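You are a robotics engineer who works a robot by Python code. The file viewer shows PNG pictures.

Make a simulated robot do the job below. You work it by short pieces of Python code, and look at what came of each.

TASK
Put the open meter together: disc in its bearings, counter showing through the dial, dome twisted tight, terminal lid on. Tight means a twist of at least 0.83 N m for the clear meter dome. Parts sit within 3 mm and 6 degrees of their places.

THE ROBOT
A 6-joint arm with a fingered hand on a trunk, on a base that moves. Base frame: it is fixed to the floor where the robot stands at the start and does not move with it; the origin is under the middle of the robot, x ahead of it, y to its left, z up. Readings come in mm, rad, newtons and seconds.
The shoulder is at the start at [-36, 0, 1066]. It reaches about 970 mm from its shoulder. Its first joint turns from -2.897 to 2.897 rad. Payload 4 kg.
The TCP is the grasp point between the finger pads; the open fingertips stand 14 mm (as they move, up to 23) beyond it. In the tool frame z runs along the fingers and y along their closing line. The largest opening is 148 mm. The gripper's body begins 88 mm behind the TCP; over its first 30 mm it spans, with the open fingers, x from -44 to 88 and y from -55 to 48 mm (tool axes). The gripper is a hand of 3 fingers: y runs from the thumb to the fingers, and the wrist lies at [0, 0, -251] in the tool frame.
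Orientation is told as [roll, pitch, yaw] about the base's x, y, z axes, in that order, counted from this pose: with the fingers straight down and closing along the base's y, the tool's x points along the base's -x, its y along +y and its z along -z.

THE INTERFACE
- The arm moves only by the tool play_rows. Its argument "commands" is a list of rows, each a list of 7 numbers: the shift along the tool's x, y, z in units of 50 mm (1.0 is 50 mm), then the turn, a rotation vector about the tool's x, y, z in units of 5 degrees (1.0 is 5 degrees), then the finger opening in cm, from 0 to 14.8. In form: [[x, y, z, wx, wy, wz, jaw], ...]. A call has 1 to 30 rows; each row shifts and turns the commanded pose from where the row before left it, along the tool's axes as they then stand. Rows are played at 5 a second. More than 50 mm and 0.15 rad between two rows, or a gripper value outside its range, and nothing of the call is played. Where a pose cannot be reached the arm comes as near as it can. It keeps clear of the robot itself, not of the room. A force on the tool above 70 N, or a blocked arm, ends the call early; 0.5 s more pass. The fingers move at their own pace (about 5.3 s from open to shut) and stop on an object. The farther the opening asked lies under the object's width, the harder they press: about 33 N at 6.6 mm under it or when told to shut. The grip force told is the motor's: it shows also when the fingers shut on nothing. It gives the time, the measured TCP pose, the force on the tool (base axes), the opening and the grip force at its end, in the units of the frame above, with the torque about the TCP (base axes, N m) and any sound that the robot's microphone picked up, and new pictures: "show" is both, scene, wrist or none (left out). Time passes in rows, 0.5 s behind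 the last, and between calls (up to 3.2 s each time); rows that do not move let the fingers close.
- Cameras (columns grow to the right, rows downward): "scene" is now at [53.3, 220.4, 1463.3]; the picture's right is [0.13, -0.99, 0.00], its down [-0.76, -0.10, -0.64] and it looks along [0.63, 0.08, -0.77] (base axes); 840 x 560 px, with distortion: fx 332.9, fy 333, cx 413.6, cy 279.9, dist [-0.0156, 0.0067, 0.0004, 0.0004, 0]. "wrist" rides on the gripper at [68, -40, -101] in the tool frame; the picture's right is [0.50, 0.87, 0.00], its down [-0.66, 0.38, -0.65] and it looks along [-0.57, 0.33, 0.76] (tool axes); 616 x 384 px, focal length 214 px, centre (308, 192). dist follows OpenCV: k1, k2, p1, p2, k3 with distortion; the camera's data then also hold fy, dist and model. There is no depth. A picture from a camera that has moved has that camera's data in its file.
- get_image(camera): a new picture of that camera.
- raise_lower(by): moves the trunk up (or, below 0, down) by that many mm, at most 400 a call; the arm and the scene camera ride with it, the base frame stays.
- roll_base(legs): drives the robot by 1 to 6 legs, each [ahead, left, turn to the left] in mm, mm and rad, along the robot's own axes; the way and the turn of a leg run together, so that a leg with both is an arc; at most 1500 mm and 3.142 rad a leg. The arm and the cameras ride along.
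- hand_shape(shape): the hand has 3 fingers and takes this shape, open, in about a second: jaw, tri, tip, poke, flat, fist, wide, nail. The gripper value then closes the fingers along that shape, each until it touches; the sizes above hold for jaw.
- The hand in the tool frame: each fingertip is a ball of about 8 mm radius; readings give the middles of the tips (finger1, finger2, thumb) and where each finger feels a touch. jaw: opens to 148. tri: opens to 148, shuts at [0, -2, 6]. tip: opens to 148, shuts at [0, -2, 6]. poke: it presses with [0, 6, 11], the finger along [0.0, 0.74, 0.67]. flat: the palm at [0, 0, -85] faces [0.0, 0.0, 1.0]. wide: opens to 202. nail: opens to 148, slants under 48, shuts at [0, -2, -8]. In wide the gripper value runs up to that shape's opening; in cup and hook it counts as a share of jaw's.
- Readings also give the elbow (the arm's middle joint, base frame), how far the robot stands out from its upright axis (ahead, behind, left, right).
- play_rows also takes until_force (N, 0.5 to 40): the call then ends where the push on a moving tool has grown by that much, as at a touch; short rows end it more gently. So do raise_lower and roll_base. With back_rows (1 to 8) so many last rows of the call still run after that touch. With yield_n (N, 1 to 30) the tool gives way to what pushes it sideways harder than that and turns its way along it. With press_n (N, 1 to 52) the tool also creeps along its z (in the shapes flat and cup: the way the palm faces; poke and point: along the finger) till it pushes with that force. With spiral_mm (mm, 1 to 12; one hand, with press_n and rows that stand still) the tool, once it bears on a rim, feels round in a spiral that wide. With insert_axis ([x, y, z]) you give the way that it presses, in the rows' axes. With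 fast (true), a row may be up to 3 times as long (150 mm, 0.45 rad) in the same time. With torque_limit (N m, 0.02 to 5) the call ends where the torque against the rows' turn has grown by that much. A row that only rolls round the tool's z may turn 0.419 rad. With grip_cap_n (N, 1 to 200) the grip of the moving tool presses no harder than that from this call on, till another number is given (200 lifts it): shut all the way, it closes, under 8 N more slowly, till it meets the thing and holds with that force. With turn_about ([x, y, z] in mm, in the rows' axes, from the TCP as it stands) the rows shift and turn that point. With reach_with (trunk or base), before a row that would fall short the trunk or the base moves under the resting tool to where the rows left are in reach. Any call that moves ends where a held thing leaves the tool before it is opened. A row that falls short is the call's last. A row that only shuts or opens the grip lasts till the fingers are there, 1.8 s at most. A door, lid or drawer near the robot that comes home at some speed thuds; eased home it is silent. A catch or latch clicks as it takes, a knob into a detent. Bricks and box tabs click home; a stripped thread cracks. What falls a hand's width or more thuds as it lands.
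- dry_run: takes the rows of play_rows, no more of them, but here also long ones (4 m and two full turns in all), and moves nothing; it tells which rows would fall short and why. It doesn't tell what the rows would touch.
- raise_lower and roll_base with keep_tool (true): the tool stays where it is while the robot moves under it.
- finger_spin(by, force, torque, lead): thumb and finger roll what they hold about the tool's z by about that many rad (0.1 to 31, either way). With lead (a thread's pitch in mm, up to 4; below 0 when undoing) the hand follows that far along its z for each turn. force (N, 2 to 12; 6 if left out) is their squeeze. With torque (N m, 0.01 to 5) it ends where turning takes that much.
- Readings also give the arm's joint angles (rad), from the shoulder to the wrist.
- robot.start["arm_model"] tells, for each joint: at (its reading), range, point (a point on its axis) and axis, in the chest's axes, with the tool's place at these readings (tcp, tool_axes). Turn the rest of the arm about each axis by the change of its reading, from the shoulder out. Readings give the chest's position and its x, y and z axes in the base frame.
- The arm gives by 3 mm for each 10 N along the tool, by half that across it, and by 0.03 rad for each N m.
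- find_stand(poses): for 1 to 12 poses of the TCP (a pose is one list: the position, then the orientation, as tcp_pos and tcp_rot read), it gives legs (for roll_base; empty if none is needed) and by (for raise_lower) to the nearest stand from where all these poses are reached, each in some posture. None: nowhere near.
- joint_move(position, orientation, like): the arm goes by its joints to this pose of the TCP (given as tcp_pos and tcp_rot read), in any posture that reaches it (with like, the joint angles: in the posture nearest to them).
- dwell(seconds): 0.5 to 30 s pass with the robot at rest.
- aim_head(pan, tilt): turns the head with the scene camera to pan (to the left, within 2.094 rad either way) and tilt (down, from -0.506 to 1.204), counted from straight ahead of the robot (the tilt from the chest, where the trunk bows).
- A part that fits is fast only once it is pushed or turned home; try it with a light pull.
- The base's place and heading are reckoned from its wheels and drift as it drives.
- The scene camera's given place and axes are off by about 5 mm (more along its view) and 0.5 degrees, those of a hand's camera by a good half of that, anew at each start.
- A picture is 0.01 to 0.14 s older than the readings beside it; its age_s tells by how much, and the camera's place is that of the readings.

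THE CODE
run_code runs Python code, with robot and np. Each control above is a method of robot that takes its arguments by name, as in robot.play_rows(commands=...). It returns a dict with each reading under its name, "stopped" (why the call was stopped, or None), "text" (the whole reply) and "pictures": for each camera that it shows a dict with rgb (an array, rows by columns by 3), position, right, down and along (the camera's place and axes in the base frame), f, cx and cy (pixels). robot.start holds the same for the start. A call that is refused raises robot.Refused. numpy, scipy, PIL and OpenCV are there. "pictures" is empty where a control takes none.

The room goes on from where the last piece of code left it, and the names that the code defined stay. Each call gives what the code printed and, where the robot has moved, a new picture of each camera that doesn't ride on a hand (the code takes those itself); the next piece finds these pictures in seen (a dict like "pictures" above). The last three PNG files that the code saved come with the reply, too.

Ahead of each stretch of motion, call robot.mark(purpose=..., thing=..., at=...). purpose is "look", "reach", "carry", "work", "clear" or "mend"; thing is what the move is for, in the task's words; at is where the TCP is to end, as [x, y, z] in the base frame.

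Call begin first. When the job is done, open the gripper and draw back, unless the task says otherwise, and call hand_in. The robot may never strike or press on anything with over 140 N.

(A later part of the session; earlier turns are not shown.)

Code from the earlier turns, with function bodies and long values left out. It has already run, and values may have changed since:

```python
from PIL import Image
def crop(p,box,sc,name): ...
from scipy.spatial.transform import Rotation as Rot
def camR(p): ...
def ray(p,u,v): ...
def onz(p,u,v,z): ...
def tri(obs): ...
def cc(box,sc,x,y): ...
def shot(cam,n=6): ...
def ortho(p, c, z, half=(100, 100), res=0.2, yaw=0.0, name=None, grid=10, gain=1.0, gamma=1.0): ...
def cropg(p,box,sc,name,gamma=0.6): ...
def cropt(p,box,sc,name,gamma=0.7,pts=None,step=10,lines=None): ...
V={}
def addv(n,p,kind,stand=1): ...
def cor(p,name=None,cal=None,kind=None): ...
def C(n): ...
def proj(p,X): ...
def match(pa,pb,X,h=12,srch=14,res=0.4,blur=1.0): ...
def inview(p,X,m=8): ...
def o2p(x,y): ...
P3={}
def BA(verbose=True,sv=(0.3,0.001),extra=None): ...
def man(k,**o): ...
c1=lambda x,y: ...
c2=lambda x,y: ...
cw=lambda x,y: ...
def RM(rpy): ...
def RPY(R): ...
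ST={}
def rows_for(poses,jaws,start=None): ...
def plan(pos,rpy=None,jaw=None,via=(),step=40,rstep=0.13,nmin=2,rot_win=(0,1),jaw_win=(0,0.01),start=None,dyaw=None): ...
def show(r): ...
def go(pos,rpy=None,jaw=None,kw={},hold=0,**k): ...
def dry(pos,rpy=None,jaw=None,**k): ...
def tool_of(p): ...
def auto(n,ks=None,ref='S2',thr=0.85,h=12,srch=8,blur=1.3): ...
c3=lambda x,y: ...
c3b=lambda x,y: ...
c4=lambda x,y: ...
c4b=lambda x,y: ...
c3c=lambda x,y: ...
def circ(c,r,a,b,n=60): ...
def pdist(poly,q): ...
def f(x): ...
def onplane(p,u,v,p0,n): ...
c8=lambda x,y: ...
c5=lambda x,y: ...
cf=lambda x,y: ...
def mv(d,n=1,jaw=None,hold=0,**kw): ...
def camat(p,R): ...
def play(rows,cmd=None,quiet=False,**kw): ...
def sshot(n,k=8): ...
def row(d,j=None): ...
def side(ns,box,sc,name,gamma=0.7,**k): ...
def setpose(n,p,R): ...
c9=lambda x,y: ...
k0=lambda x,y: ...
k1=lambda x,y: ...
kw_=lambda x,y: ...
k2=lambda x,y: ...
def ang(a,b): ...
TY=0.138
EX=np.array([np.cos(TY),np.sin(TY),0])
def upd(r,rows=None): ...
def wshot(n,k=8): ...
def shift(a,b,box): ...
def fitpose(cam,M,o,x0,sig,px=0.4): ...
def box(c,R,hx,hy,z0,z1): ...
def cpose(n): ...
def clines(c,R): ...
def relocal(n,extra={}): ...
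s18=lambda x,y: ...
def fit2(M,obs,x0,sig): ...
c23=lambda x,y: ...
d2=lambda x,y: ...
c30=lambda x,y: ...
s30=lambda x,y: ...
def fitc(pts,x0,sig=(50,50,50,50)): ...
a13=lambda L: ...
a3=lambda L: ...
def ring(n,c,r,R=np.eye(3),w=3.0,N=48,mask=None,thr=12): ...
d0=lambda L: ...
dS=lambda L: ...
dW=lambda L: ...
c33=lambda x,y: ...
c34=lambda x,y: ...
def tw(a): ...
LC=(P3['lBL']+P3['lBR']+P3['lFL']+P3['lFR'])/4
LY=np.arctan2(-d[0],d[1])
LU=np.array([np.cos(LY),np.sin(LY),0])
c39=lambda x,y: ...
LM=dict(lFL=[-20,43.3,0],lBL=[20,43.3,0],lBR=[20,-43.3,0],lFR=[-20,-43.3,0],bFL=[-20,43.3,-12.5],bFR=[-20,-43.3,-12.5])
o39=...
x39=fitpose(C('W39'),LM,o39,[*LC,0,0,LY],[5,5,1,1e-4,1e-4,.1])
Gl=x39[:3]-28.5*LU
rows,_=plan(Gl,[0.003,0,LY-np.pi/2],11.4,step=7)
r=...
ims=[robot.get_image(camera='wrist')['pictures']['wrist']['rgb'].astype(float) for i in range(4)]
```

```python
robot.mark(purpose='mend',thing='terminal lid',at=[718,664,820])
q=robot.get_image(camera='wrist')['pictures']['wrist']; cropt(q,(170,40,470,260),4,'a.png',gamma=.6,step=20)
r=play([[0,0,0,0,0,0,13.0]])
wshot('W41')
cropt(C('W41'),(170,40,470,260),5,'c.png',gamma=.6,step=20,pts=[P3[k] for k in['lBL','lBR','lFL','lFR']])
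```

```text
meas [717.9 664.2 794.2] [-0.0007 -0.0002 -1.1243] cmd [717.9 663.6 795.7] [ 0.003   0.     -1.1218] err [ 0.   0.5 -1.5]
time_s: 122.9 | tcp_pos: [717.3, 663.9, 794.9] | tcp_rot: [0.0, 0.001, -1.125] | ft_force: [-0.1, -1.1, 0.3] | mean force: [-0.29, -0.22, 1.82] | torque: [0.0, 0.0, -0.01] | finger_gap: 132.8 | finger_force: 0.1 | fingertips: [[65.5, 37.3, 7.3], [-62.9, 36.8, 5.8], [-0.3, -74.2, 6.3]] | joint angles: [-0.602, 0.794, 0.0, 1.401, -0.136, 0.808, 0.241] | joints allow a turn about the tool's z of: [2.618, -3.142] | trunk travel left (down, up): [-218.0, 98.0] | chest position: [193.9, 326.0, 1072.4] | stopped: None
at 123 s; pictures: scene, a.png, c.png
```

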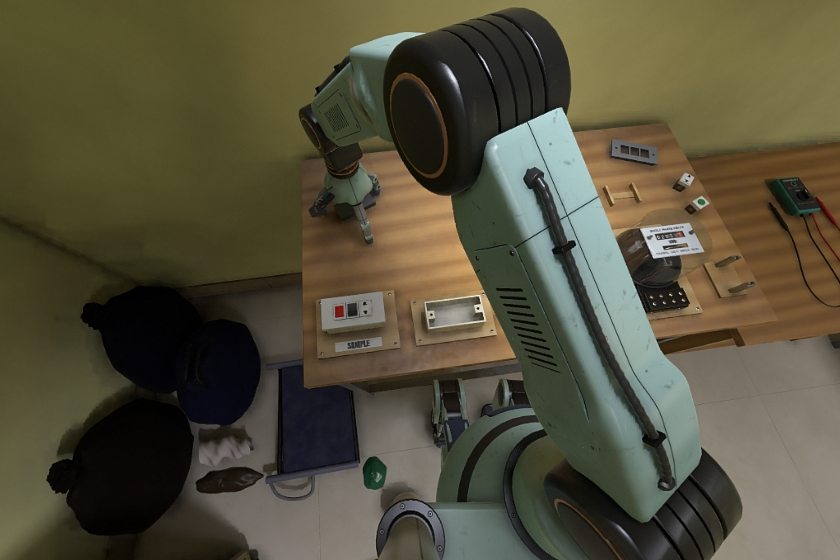

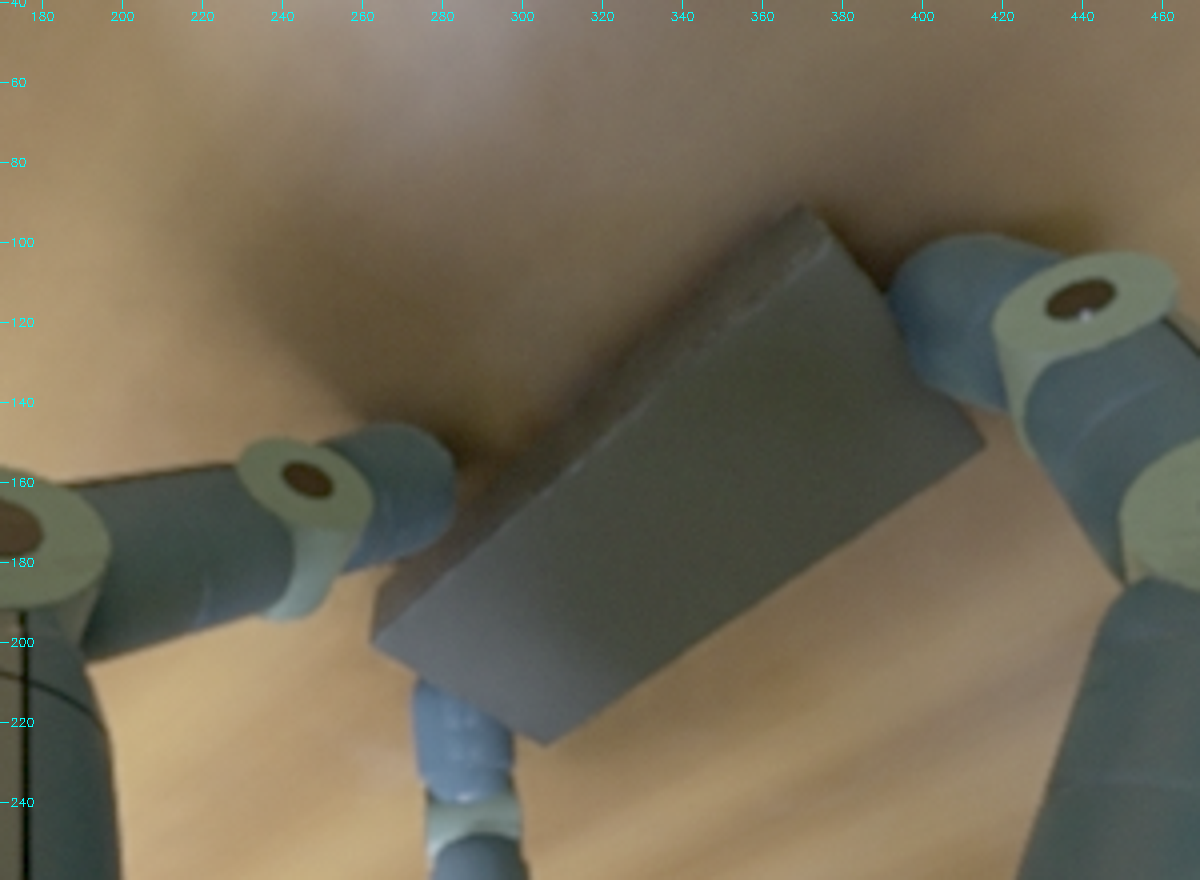

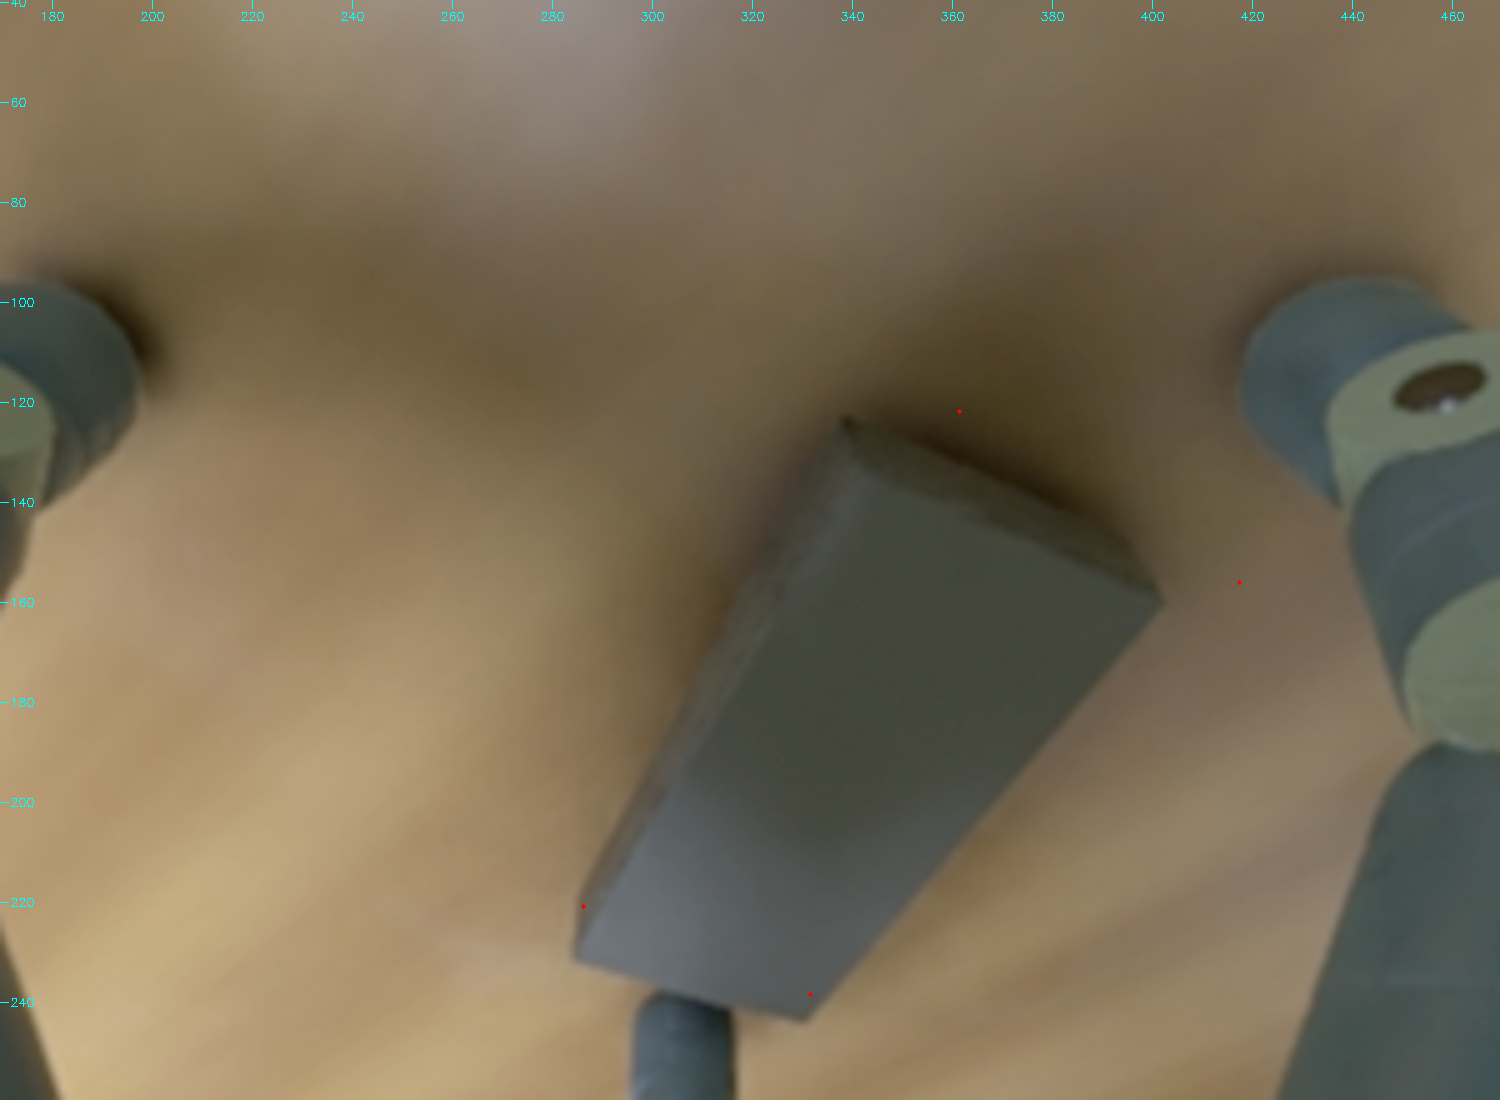

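```python
o41={k:c39(*a) for k,a in dict(lFL=(859,464),lBL=(1166,601),lBR=(805,1025),lFR=(570,960),bFL=(846,413))
.items()}
x41=fitpose(C('W41'),LM,o41,[*x39[:3],0,0,LY],[15,15,.3,1e-4,1e-4,.3])
LY2=x41[5]; LU=np.array([np.cos(LY2),np.sin(LY2),0])
Gl=x41[:3]-29*LU; Gl[2]=795.3
ywL=LY2-np.pi/2-2*np.pi/3
dy=ywL-RPY(ST['R'])[2]; print(dy,Gl)
p0,R0=ST['p'],ST['R']; y0=RPY(R0)[2]
poses=[(p0+[0,0,7],R0),(p0+[0,0,18],RM([0,0,y0-0.1]))]
rows=rows_for(poses,[13.2,13.2]); rest=dy+0.2
rows+=[[0,0,0,0,0,float(np.degrees(-rest*w_)/5),12.6] for w_ in np.array([.75,1,1,1,1,.75])/5.5]
rows+=rows_for([(Gl+[0,0,15],RM([0,0,ywL])),(Gl+[0,0,8],RM([0,0,ywL])),(Gl+[0,0,3],RM([0,0,ywL])),(Gl,RM([0,0,ywL]))],[12,11.6,11.6,11.6],start=(p0+[0,0,18],RM([0,0,y0-0.1+rest])))
print(robot.dry_run(commands=rows)['text'])
r=play(rows)
wshot('W42')
cropt(C('W42'),(150,30,470,260),4.5,'c.png',gamma=.6,step=20,pts=x41[:3]+Rot.from_euler('xyz',x41[3:]).apply(list(LM.values())))
```

```text
[743.88 669.41 793.52] [-0.     -0.      0.5483] res [-0.1  0.3  0.   0.  -0.  -1.1  0.3 -1.  -0.1  0.6]
-1.9950627281562734 [719.1329188  654.28983132 795.3       ]
every row is in reach
fingertips at the last pose, as now bent (base frame): [[784.0, 617.0, 788.0], [657.0, 615.0, 788.0], [718.0, 727.0, 788.0]]
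meas [719.9 653.4 794.4] [ 0.0003 -0.0065 -3.118 ] cmd [719.1 654.3 795.3] [ 0.      0.     -3.1169] err [ 0.8 -0.9 -0.9]
time_s: 125.8 | tcp_pos: [719.5, 654.0, 793.8] | tcp_rot: [0.001, -0.006, -3.119] | ft_force: [1.0, 0.7, 2.0] | torque: [-0.09, 0.1, 0.01] | finger_gap: 112.7 | finger_force: 0.1 | fingertips: [[60.0, 35.7, 5.1], [-55.8, 33.1, 6.0], [-0.3, -67.2, 6.7]] | touch: [-, [-59.3, 34.0, 15.0], -] | joint angles: [-0.586, 0.787, 0.0, 1.412, -0.129, 0.808, 2.217] | joints allow a turn about the tool's z of: [0.698, -5.236] | trunk travel left (down, up): [-218.0, 98.0] | chest position: [194.0, 326.0, 1072.4] | stopped: None
at 126 s; pictures: scene, c.png
```

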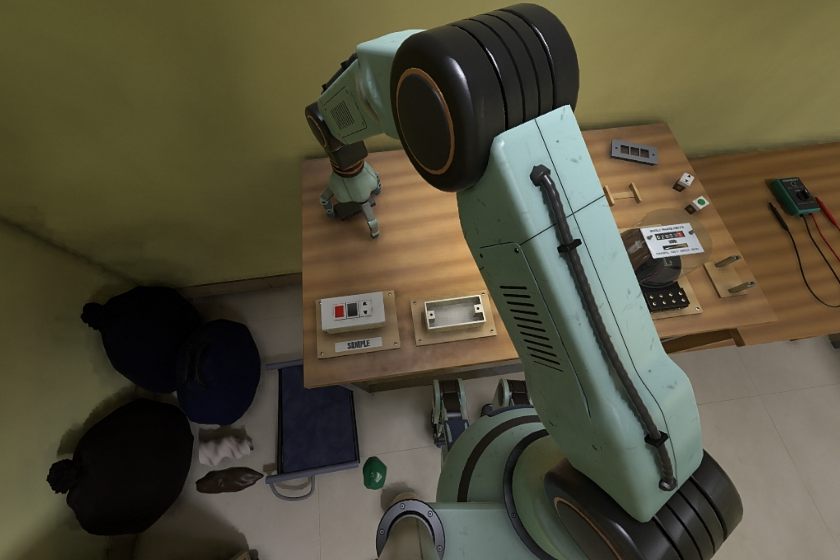

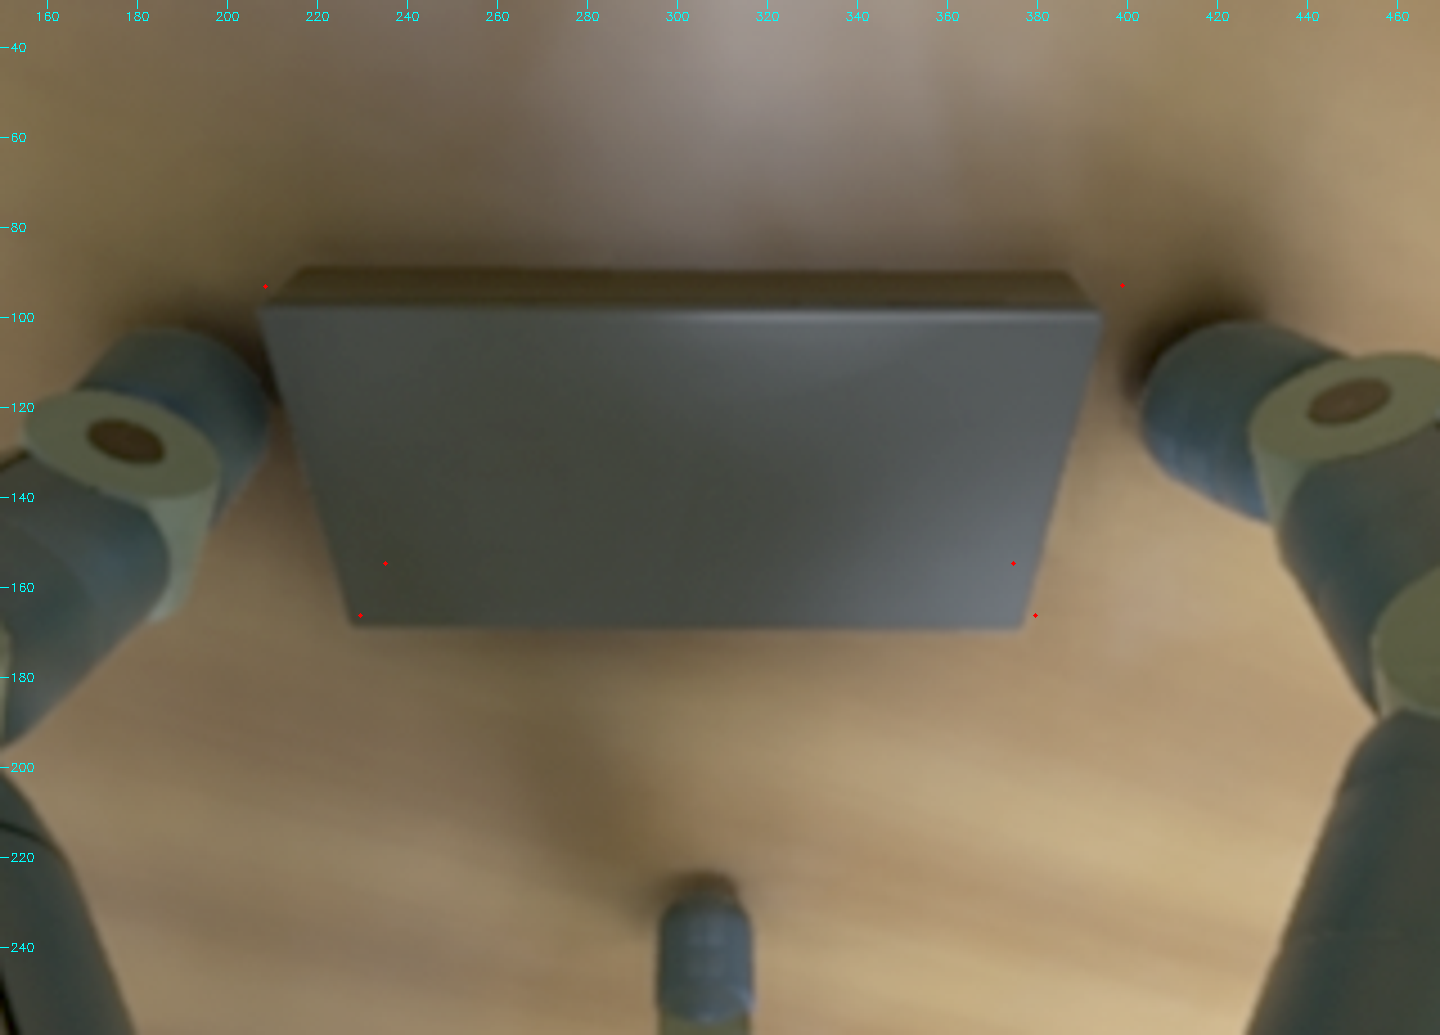

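```python
LV=np.array([-LU[1],LU[0],0])
r=play([row(-1.0*LU+0.8*LV+[0,0,0.8],10.8)]+[[0,0,0,0,0,0,8.8]]*3,grip_cap_n=8)
for i in range(2):
    r=robot.dwell(seconds=0.5); print(r['time_s'],r['finger_gap'],r['finger_force'],r['fingertips'],r.get('touch'),r['mean force'])
wshot('W43',3)
cropt(C('W43'),(150,30,470,260),4.5,'c.png',gamma=.6,step=20)
```

```text
meas [718.9 654.3 795.4] [ 0.0009  0.     -3.1175] cmd [718.1 654.2 795.9] [ 0.      0.     -3.1169] err [ 0.8  0.1 -0.5]
time_s: 127.2 | tcp_pos: [718.5, 654.2, 794.8] | tcp_rot: [0.0, 0.0, -3.117] | ft_force: [0.3, 1.3, 3.5] | mean force: [0.23, 0.23, 4.2] | torque: [-0.1, -0.11, 0.07] | finger_gap: 89.4 | finger_force: 8.1 | fingertips: [[48.5, 30.2, 6.4], [-39.0, 22.0, 6.0], [0.1, -54.9, 6.1]] | touch: [[47.2, 25.6, 7.6], [-40.1, 22.2, 15.4], [3.8, -50.8, 4.9]] | joint angles: [-0.59, 0.784, 0.0, 1.421, -0.136, 0.799, 2.222] | joints allow a turn about the tool's z of: [0.698, -5.236] | trunk travel left (down, up): [-218.0, 98.0] | chest position: [193.7, 325.9, 1072.4] | stopped: None
127.7 90.0 7.1 [[49.0, 29.1, 6.4], [-40.1, 22.6, 4.5], [0.3, -56.1, 5.9]] [[46.9, 23.5, 5.5], [-42.4, 22.1, 15.2], [3.5, -51.2, 4.9]] [-0.19, 0.25, 3.46]
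128.2 90.5 8.4 [[50.4, 28.9, 6.2], [-40.1, 24.3, 6.2], [0.3, -56.1, 5.9]] [[47.0, 23.7, 6.3], [-41.1, 23.5, 15.2], [2.7, -51.5, 5.8]] [0.6, 0.13, 2.79]
at 128 s; pictures: scene, c.png
```

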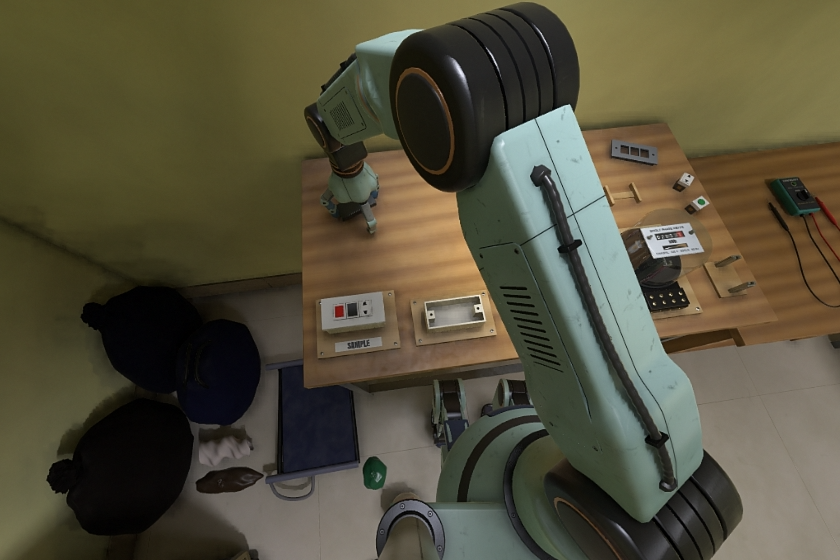

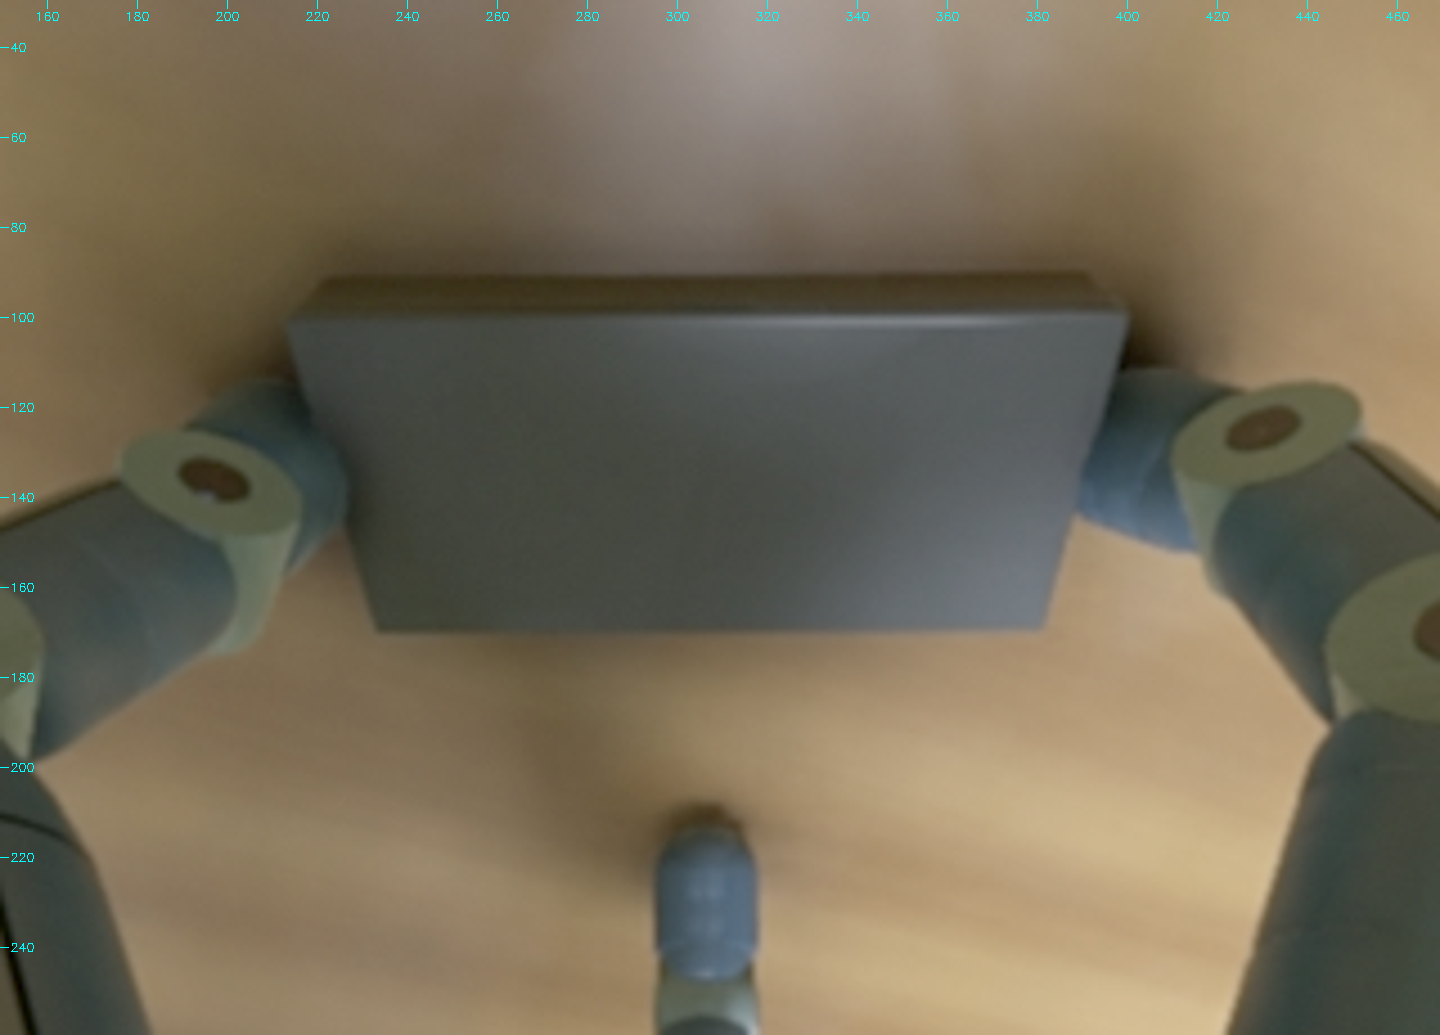

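```python
robot.mark(purpose='carry',thing='terminal lid',at=[481,31,823])
r=play([row([0,0,3]),row([0,0,5]),row([0,0,4]),row([0,0,0]),row([0,0,0])])
wshot('W44',3)
cropt(C('W44'),(150,30,470,260),4.5,'c.png',gamma=.6,step=20)
```

```text
meas [718.7 654.8 806.1] [ 0.0011 -0.0005 -3.1169] cmd [718.3 654.3 807.8] [ 0.      0.     -3.1169] err [ 0.4  0.6 -1.7]
time_s: 129.7 | tcp_pos: [718.2, 654.9, 805.1] | tcp_rot: [0.0, 0.0, -3.117] | ft_force: [-0.4, -0.2, 0.0] | mean force: [0.09, -0.06, -0.14] | torque: [0.0, 0.03, 0.0] | finger_gap: 88.4 | finger_force: 7.0 | fingertips: [[48.4, 30.1, 5.7], [-36.8, 21.6, 4.5], [-0.8, -55.1, 5.9]] | touch: [[45.0, 25.9, 6.7], -, [3.5, -51.0, 5.1]] | joint angles: [-0.592, 0.761, 0.0, 1.426, -0.133, 0.817, 2.22] | joints allow a turn about the tool's z of: [0.698, -5.236] | trunk travel left (down, up): [-218.0, 98.0] | chest position: [193.9, 326.0, 1072.4] | stopped: None
at 130 s; pictures: scene, c.png
```

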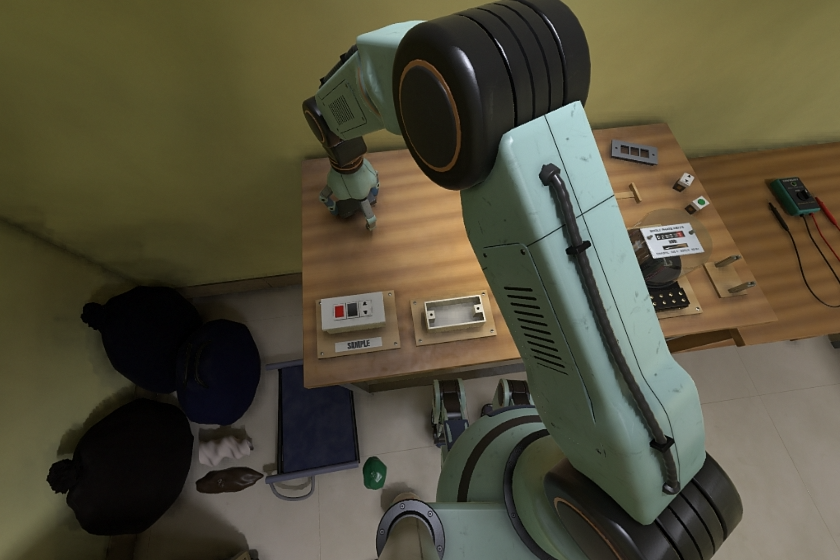

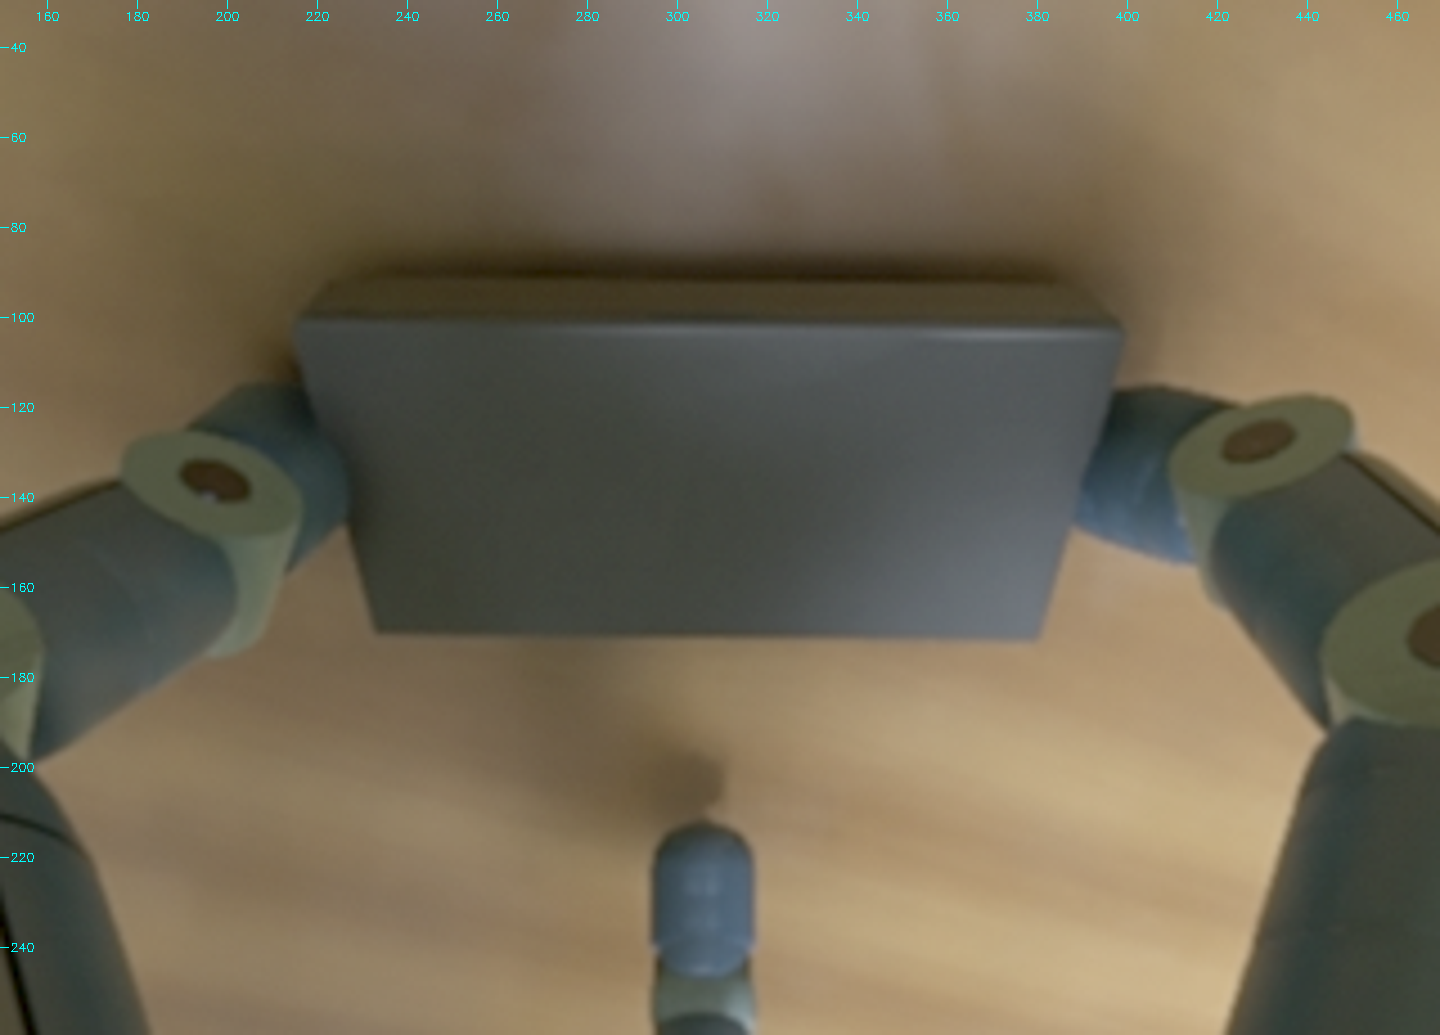

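```python
o43={k:cc((150,30),4.5,*v) for k,v in dict(lBL=(287,316),lBR=(1131,308),lFL=(375,634),lFR=(1044,631)).items()}
o44={k:cc((150,30),4.5,*v) for k,v in dict(lBL=(295,319),lBR=(1126,330),lFL=(375,634),lFR=(1039,641)).items()}
for n in ('W43','W44'):
    print(n, tool_of(V[n])[0].round(1), RPY(tool_of(V[n])[1]).round(4))
wshot('W45',8); sshot('S45')
cropt(C('W45'),(150,30,460,250),4.5,'a.png',gamma=0.8)
print(proj(C('S45'),[ST['p']]))
Image.fromarray(V['S45']['rgb'].astype(np.uint8)).save('b.png')
Image.fromarray(V['W45']['rgb'].astype(np.uint8)).resize((1232,768)).save('c.png')
```

```text
W43 [718.3 654.3 795.8] [ 0.0009  0.     -3.1175]
W44 [718.4 654.4 807.3] [ 0.0011 -0.0005 -3.1169]
[[359.08715519 208.76480969]]
at 130 s; pictures: a.png, b.png, c.png
```

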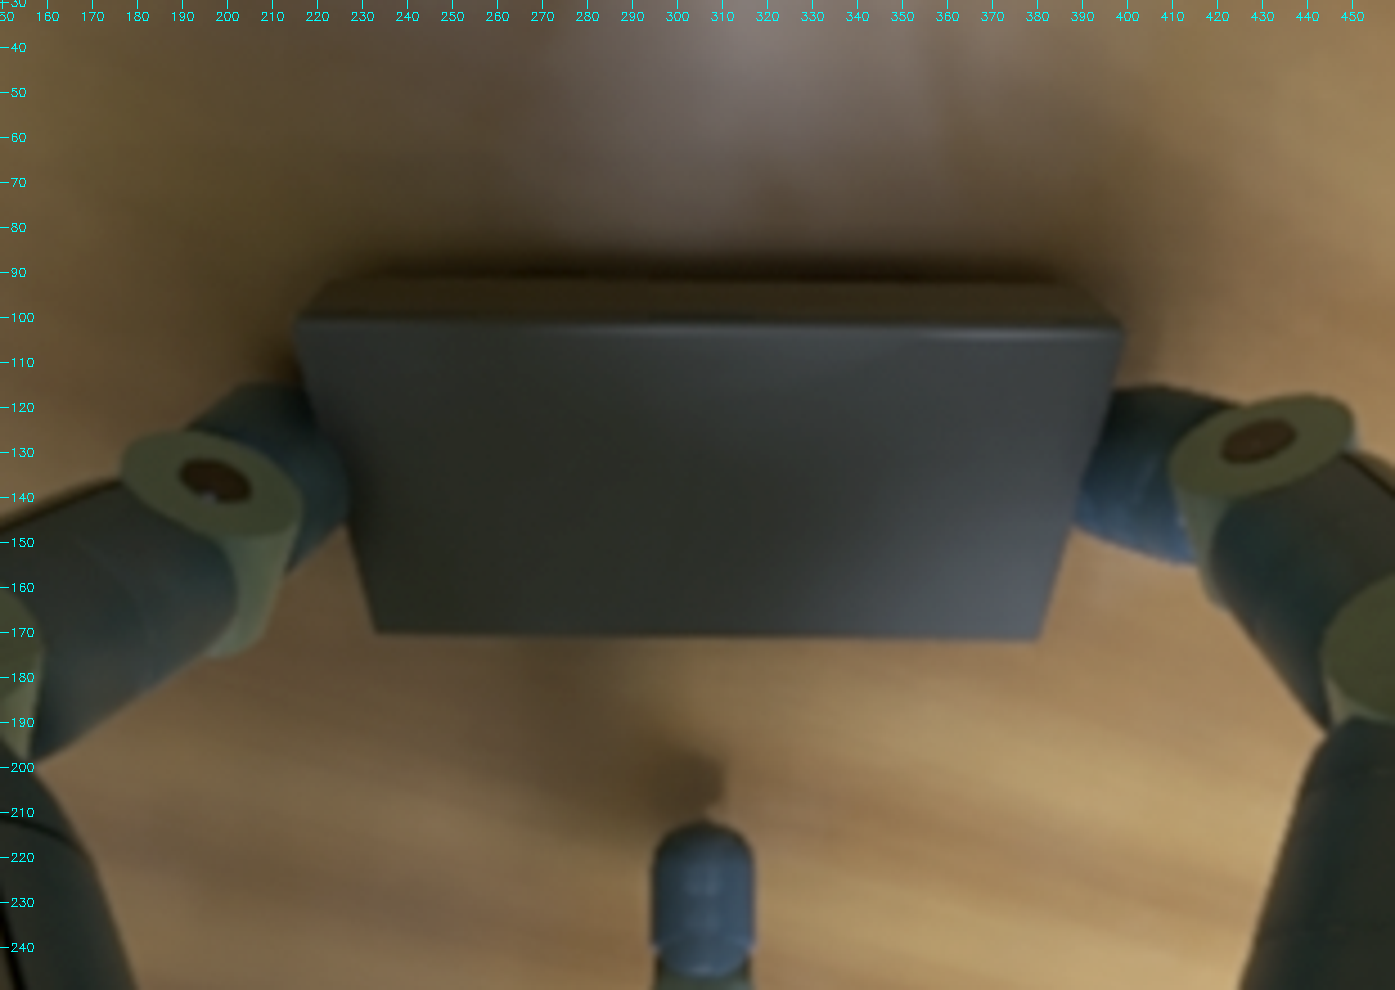

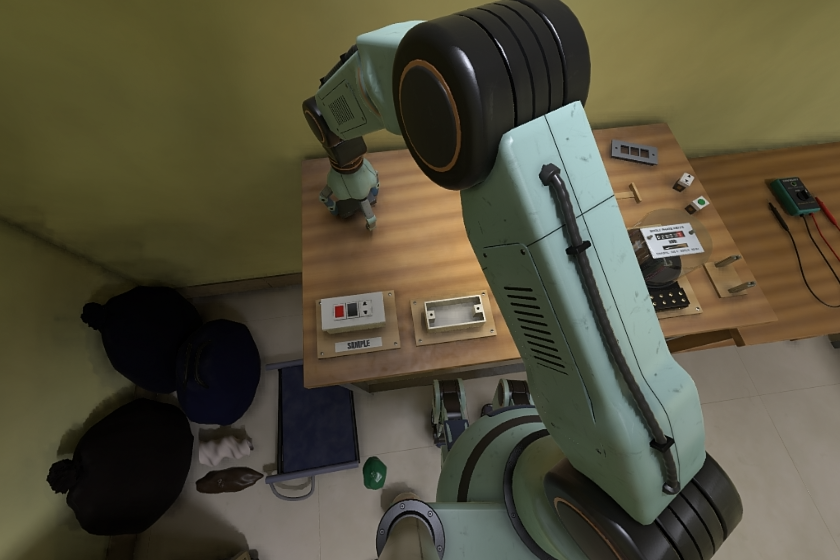

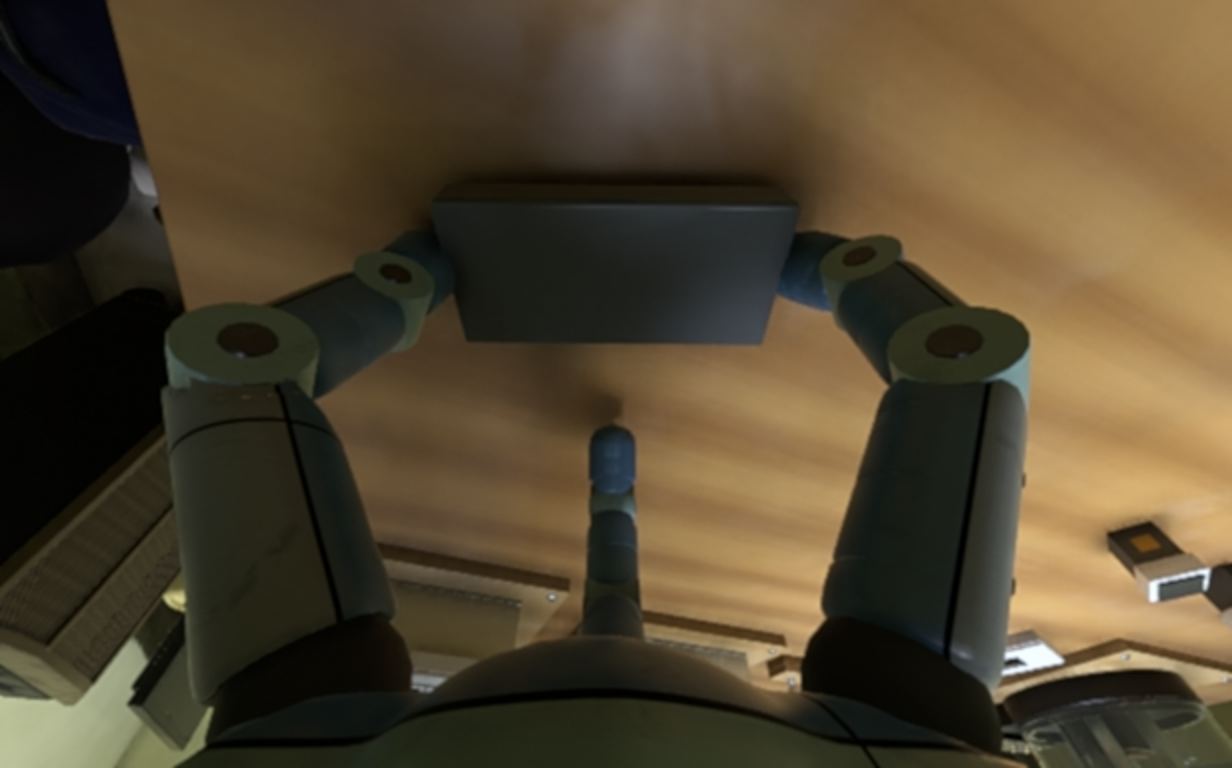

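```python
LM['bBL']=[20,43.3,-13]; LM['bBR']=[20,-43.3,-13]
x43=fitpose(C('W43'),LM,o43,[742,669,792.4,0,0,0.548],[5,5,3,.2,.2,.2])
o45=dict(o44); o45['bBL']=cc((150,30),4.5,335,279); o45['bBR']=cc((150,30),4.5,1075,285)
x44=fitpose(C('W44'),LM,o44,[742,669,804,0,0,0.548],[5,5,3,.2,.2,.2])
x45=fitpose(C('W45'),LM,o45,[742,669,804,0,0,0.548],[5,5,3,.2,.2,.2])
def lidl(x): return box(x[:3],Rot.from_euler('xyz',x[3:]).as_matrix(),20,43.3,-13,0)
cropt(C('W45'),(190,70,430,190),6,'a.png',gamma=0.6,lines=lidl(x45))
cropt(C('W43'),(190,70,430,190),6,'b.png',gamma=0.6,lines=lidl(x43))
cropt(C('S45'),(305,165,395,245),12,'c.png',gamma=0.6,lines=lidl(x45))
```

```text
[741.49 666.93 794.67] [0.0018 0.0004 0.5529] res [-0.2 -0.3 -0.2  0.2  0.4  0.2  0.1 -0.1]
[740.41 666.31 805.54] [-0.0014 -0.0007  0.535 ] res [-0.2 -0.2  0.1 -0.1  0.4  0.2 -0.4  0.2]
[740.32 666.29 804.86] [0.0097 0.0157 0.534 ] res [ 0.2 -0.5 -1.  -0.9  0.3  0.4 -0.9 -0.5 -0.6  0.5  2.   1.1]
at 130 s; pictures: a.png, b.png, c.png
```

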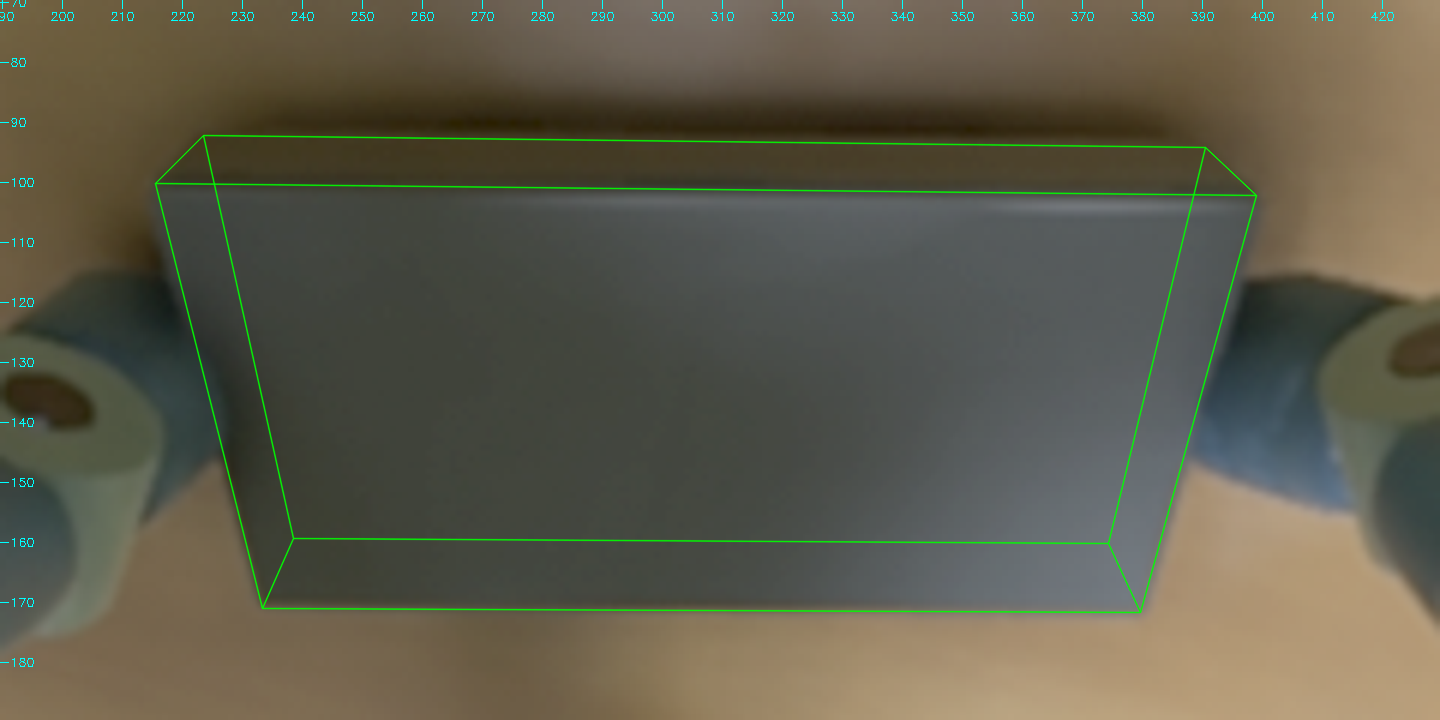

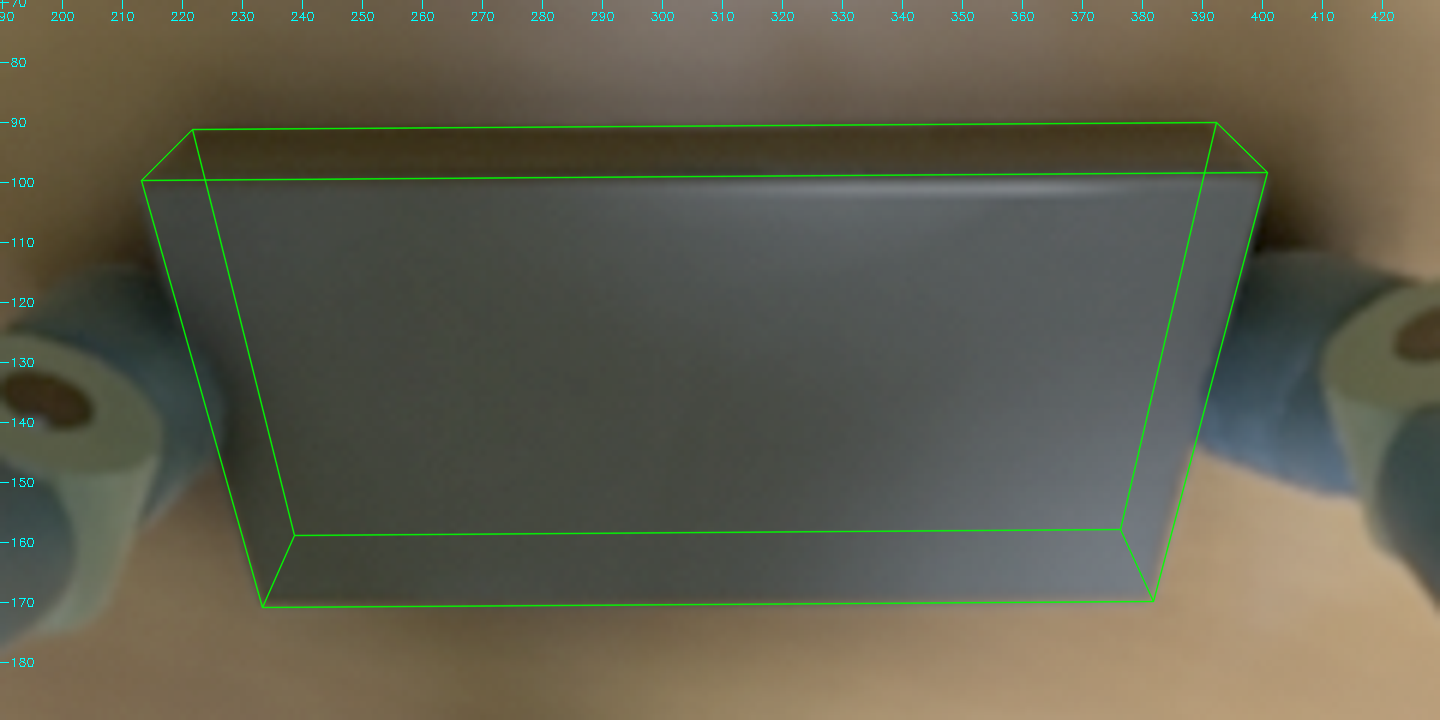

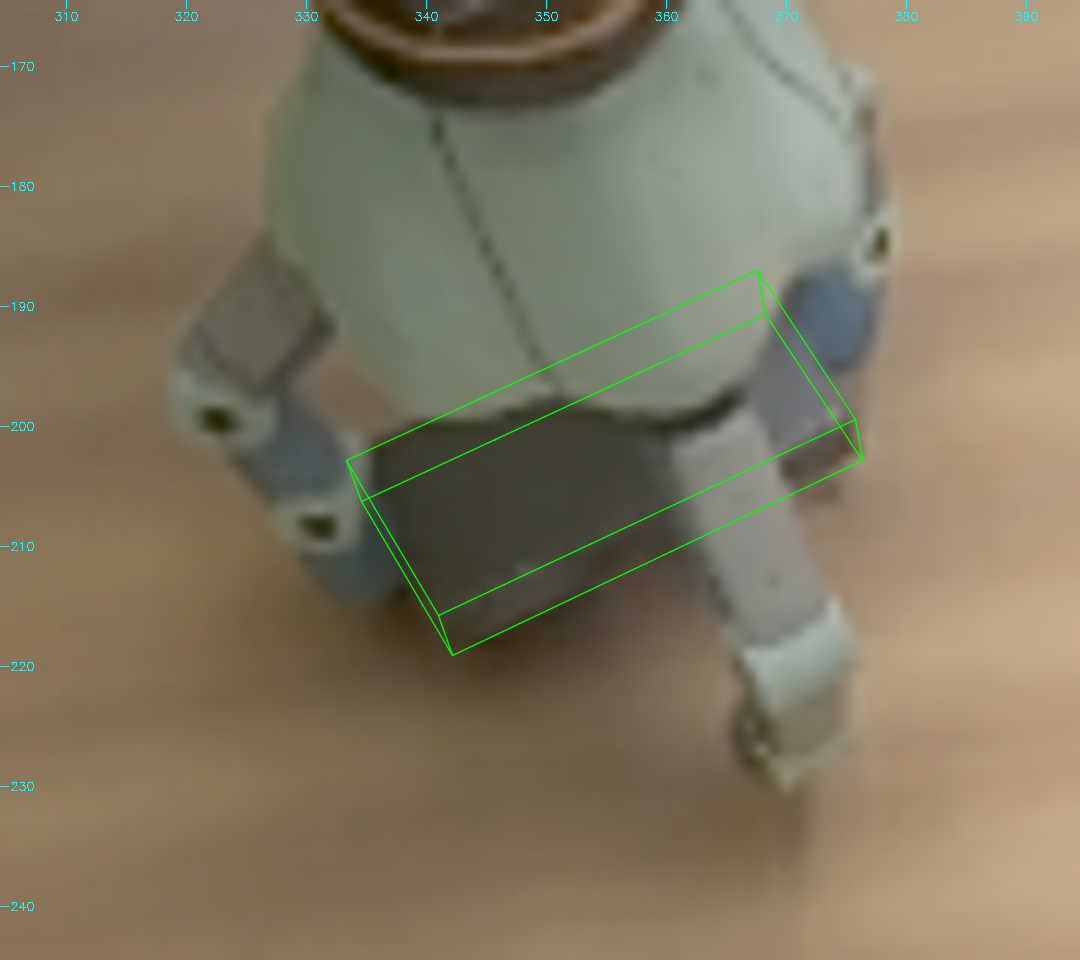

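```python
pT,RT_=tool_of(V['W45'])
def onplane(u,v,n_t,off):
    o,d=ray(C('W45'),u,v); o=RT_.T@(o-pT); d=RT_.T@d; n=np.array(n_t); t=(off-o@n)/(d@n); return o+t*d-n*off
f1=[onplane(429,127,(0.5,-0.866,0),9),onplane(477,170,(0.5,-0.866,0),10)]
th=[onplane(197,137,(1,0,0),9),onplane(123,170,(1,0,0),10)]
print(np.round(f1,1),np.round(th,1))
Rl=RT_.T@Rot.from_euler('xyz',x44[3:]).as_matrix(); 
cam0=np.array(C('W45')['position']); s_=87.8/86.6
cl=RT_.T@(cam0+(x44[:3]-cam0)*s_-pT); print('lid in tool',cl.round(1))
HP=[(np.array([48.4,30.1,5.7]),9),(np.array([-.8,-55.1,5.9]),9),(np.array([-36.8,21.6,4.5]),9)]+[(q,14) for q in f1+th]+[((f1[0]+f1[1])/2,13),((th[0]+th[1])/2,13)]
HP+=[(cl+Rl@np.array([a,b,-13]),0) for a in (-20.4,20.4) for b in np.linspace(-44,44,9)]
def dclear(P,R):
    m=[]
    for q,r in HP:
        w=P+R@q; dr=np.hypot(w[0]-600.7,w[1]-48.05)-68; dz=w[2]-899
        m.append((np.hypot(max(dr,0),max(dz,0)) if (dr>0 or dz>0) else max(dr,dz))-r)
    return min(m),int(np.argmin(m))
yawL=RPY(ST['R'])[2]+(TY-0.535); RL=RM([0,0,yawL]); 
seatL=np.array([508.5,34.7,820.5])-RL@cl; print(yawL,seatL.round(1),dclear(seatL,RL))
preL=seatL+np.array([0,0,36])-14*np.r_[EX[:2],0]
viaL=[(705,625,860),(600,410,905),(480,170,900),(462,62,876)]
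rows,_=plan(preL,[0,0,yawL],8.8,via=viaL,step=42,dyaw=TY-0.535,rot_win=(0.1,0.8))
P,R=ST['p'].copy(),ST['R'].copy()
for r_ in rows:
    P=P+R@(np.array(r_[:3])*50); R=R@Rot.from_rotvec(np.radians(5)*np.array(r_[3:6])).as_matrix(); print(P.round(0),np.round(dclear(P,R),1))
print(len(rows),robot.dry_run(commands=rows[:30])['text'])
```

```text
[[ 56.8  32.8 -16.3]
 [ 57.2  33.  -49.1]] [[  0.  -57.8 -17.5]
 [  0.  -67.  -49.7]]
lid in tool [ 21.7 -11.    3.2]
-3.5138577478250212 [484.3  32.3 823.7] (np.float64(4.740048703324362), 22)
[717. 651. 815.] [509.3   2. ]
[713. 642. 838.] [499.2   2. ]
[701. 617. 864.] [473.1   2. ]
[684. 582. 879.] [437.5   2. ]
[667. 546. 889.] [396.3   3. ]
[649. 509. 896.] [354.5   3. ]
[631. 472. 901.] [312.7   3. ]
[612. 435. 904.] [271.1   3. ]
[594. 398. 905.] [229.8   3. ]
[574. 361. 905.] [189.9   3. ]
[553. 326. 904.] [151.8   3. ]
[532. 290. 904.] [116.1   3. ]
[512. 253. 903.] [83.2  3. ]
[495. 215. 902.] [54.4  3. ]
[482. 176. 900.] [31.2  3. ]
[472. 136. 896.] [16.2  3. ]
[465.  96. 887.] [13.4  3. ]
[462.  59. 875.] [23.2 19. ]
[468.  37. 864.] [20.5 21. ]
[470.  30. 860.] [18.7 22. ]
20 every row is in reach
fingertips at the last pose, as now bent (base frame): [[503.0, -15.0, 854.0], [427.0, 24.0, 855.0], [489.0, 81.0, 854.0]]
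at 130 s; pictures: scene
```

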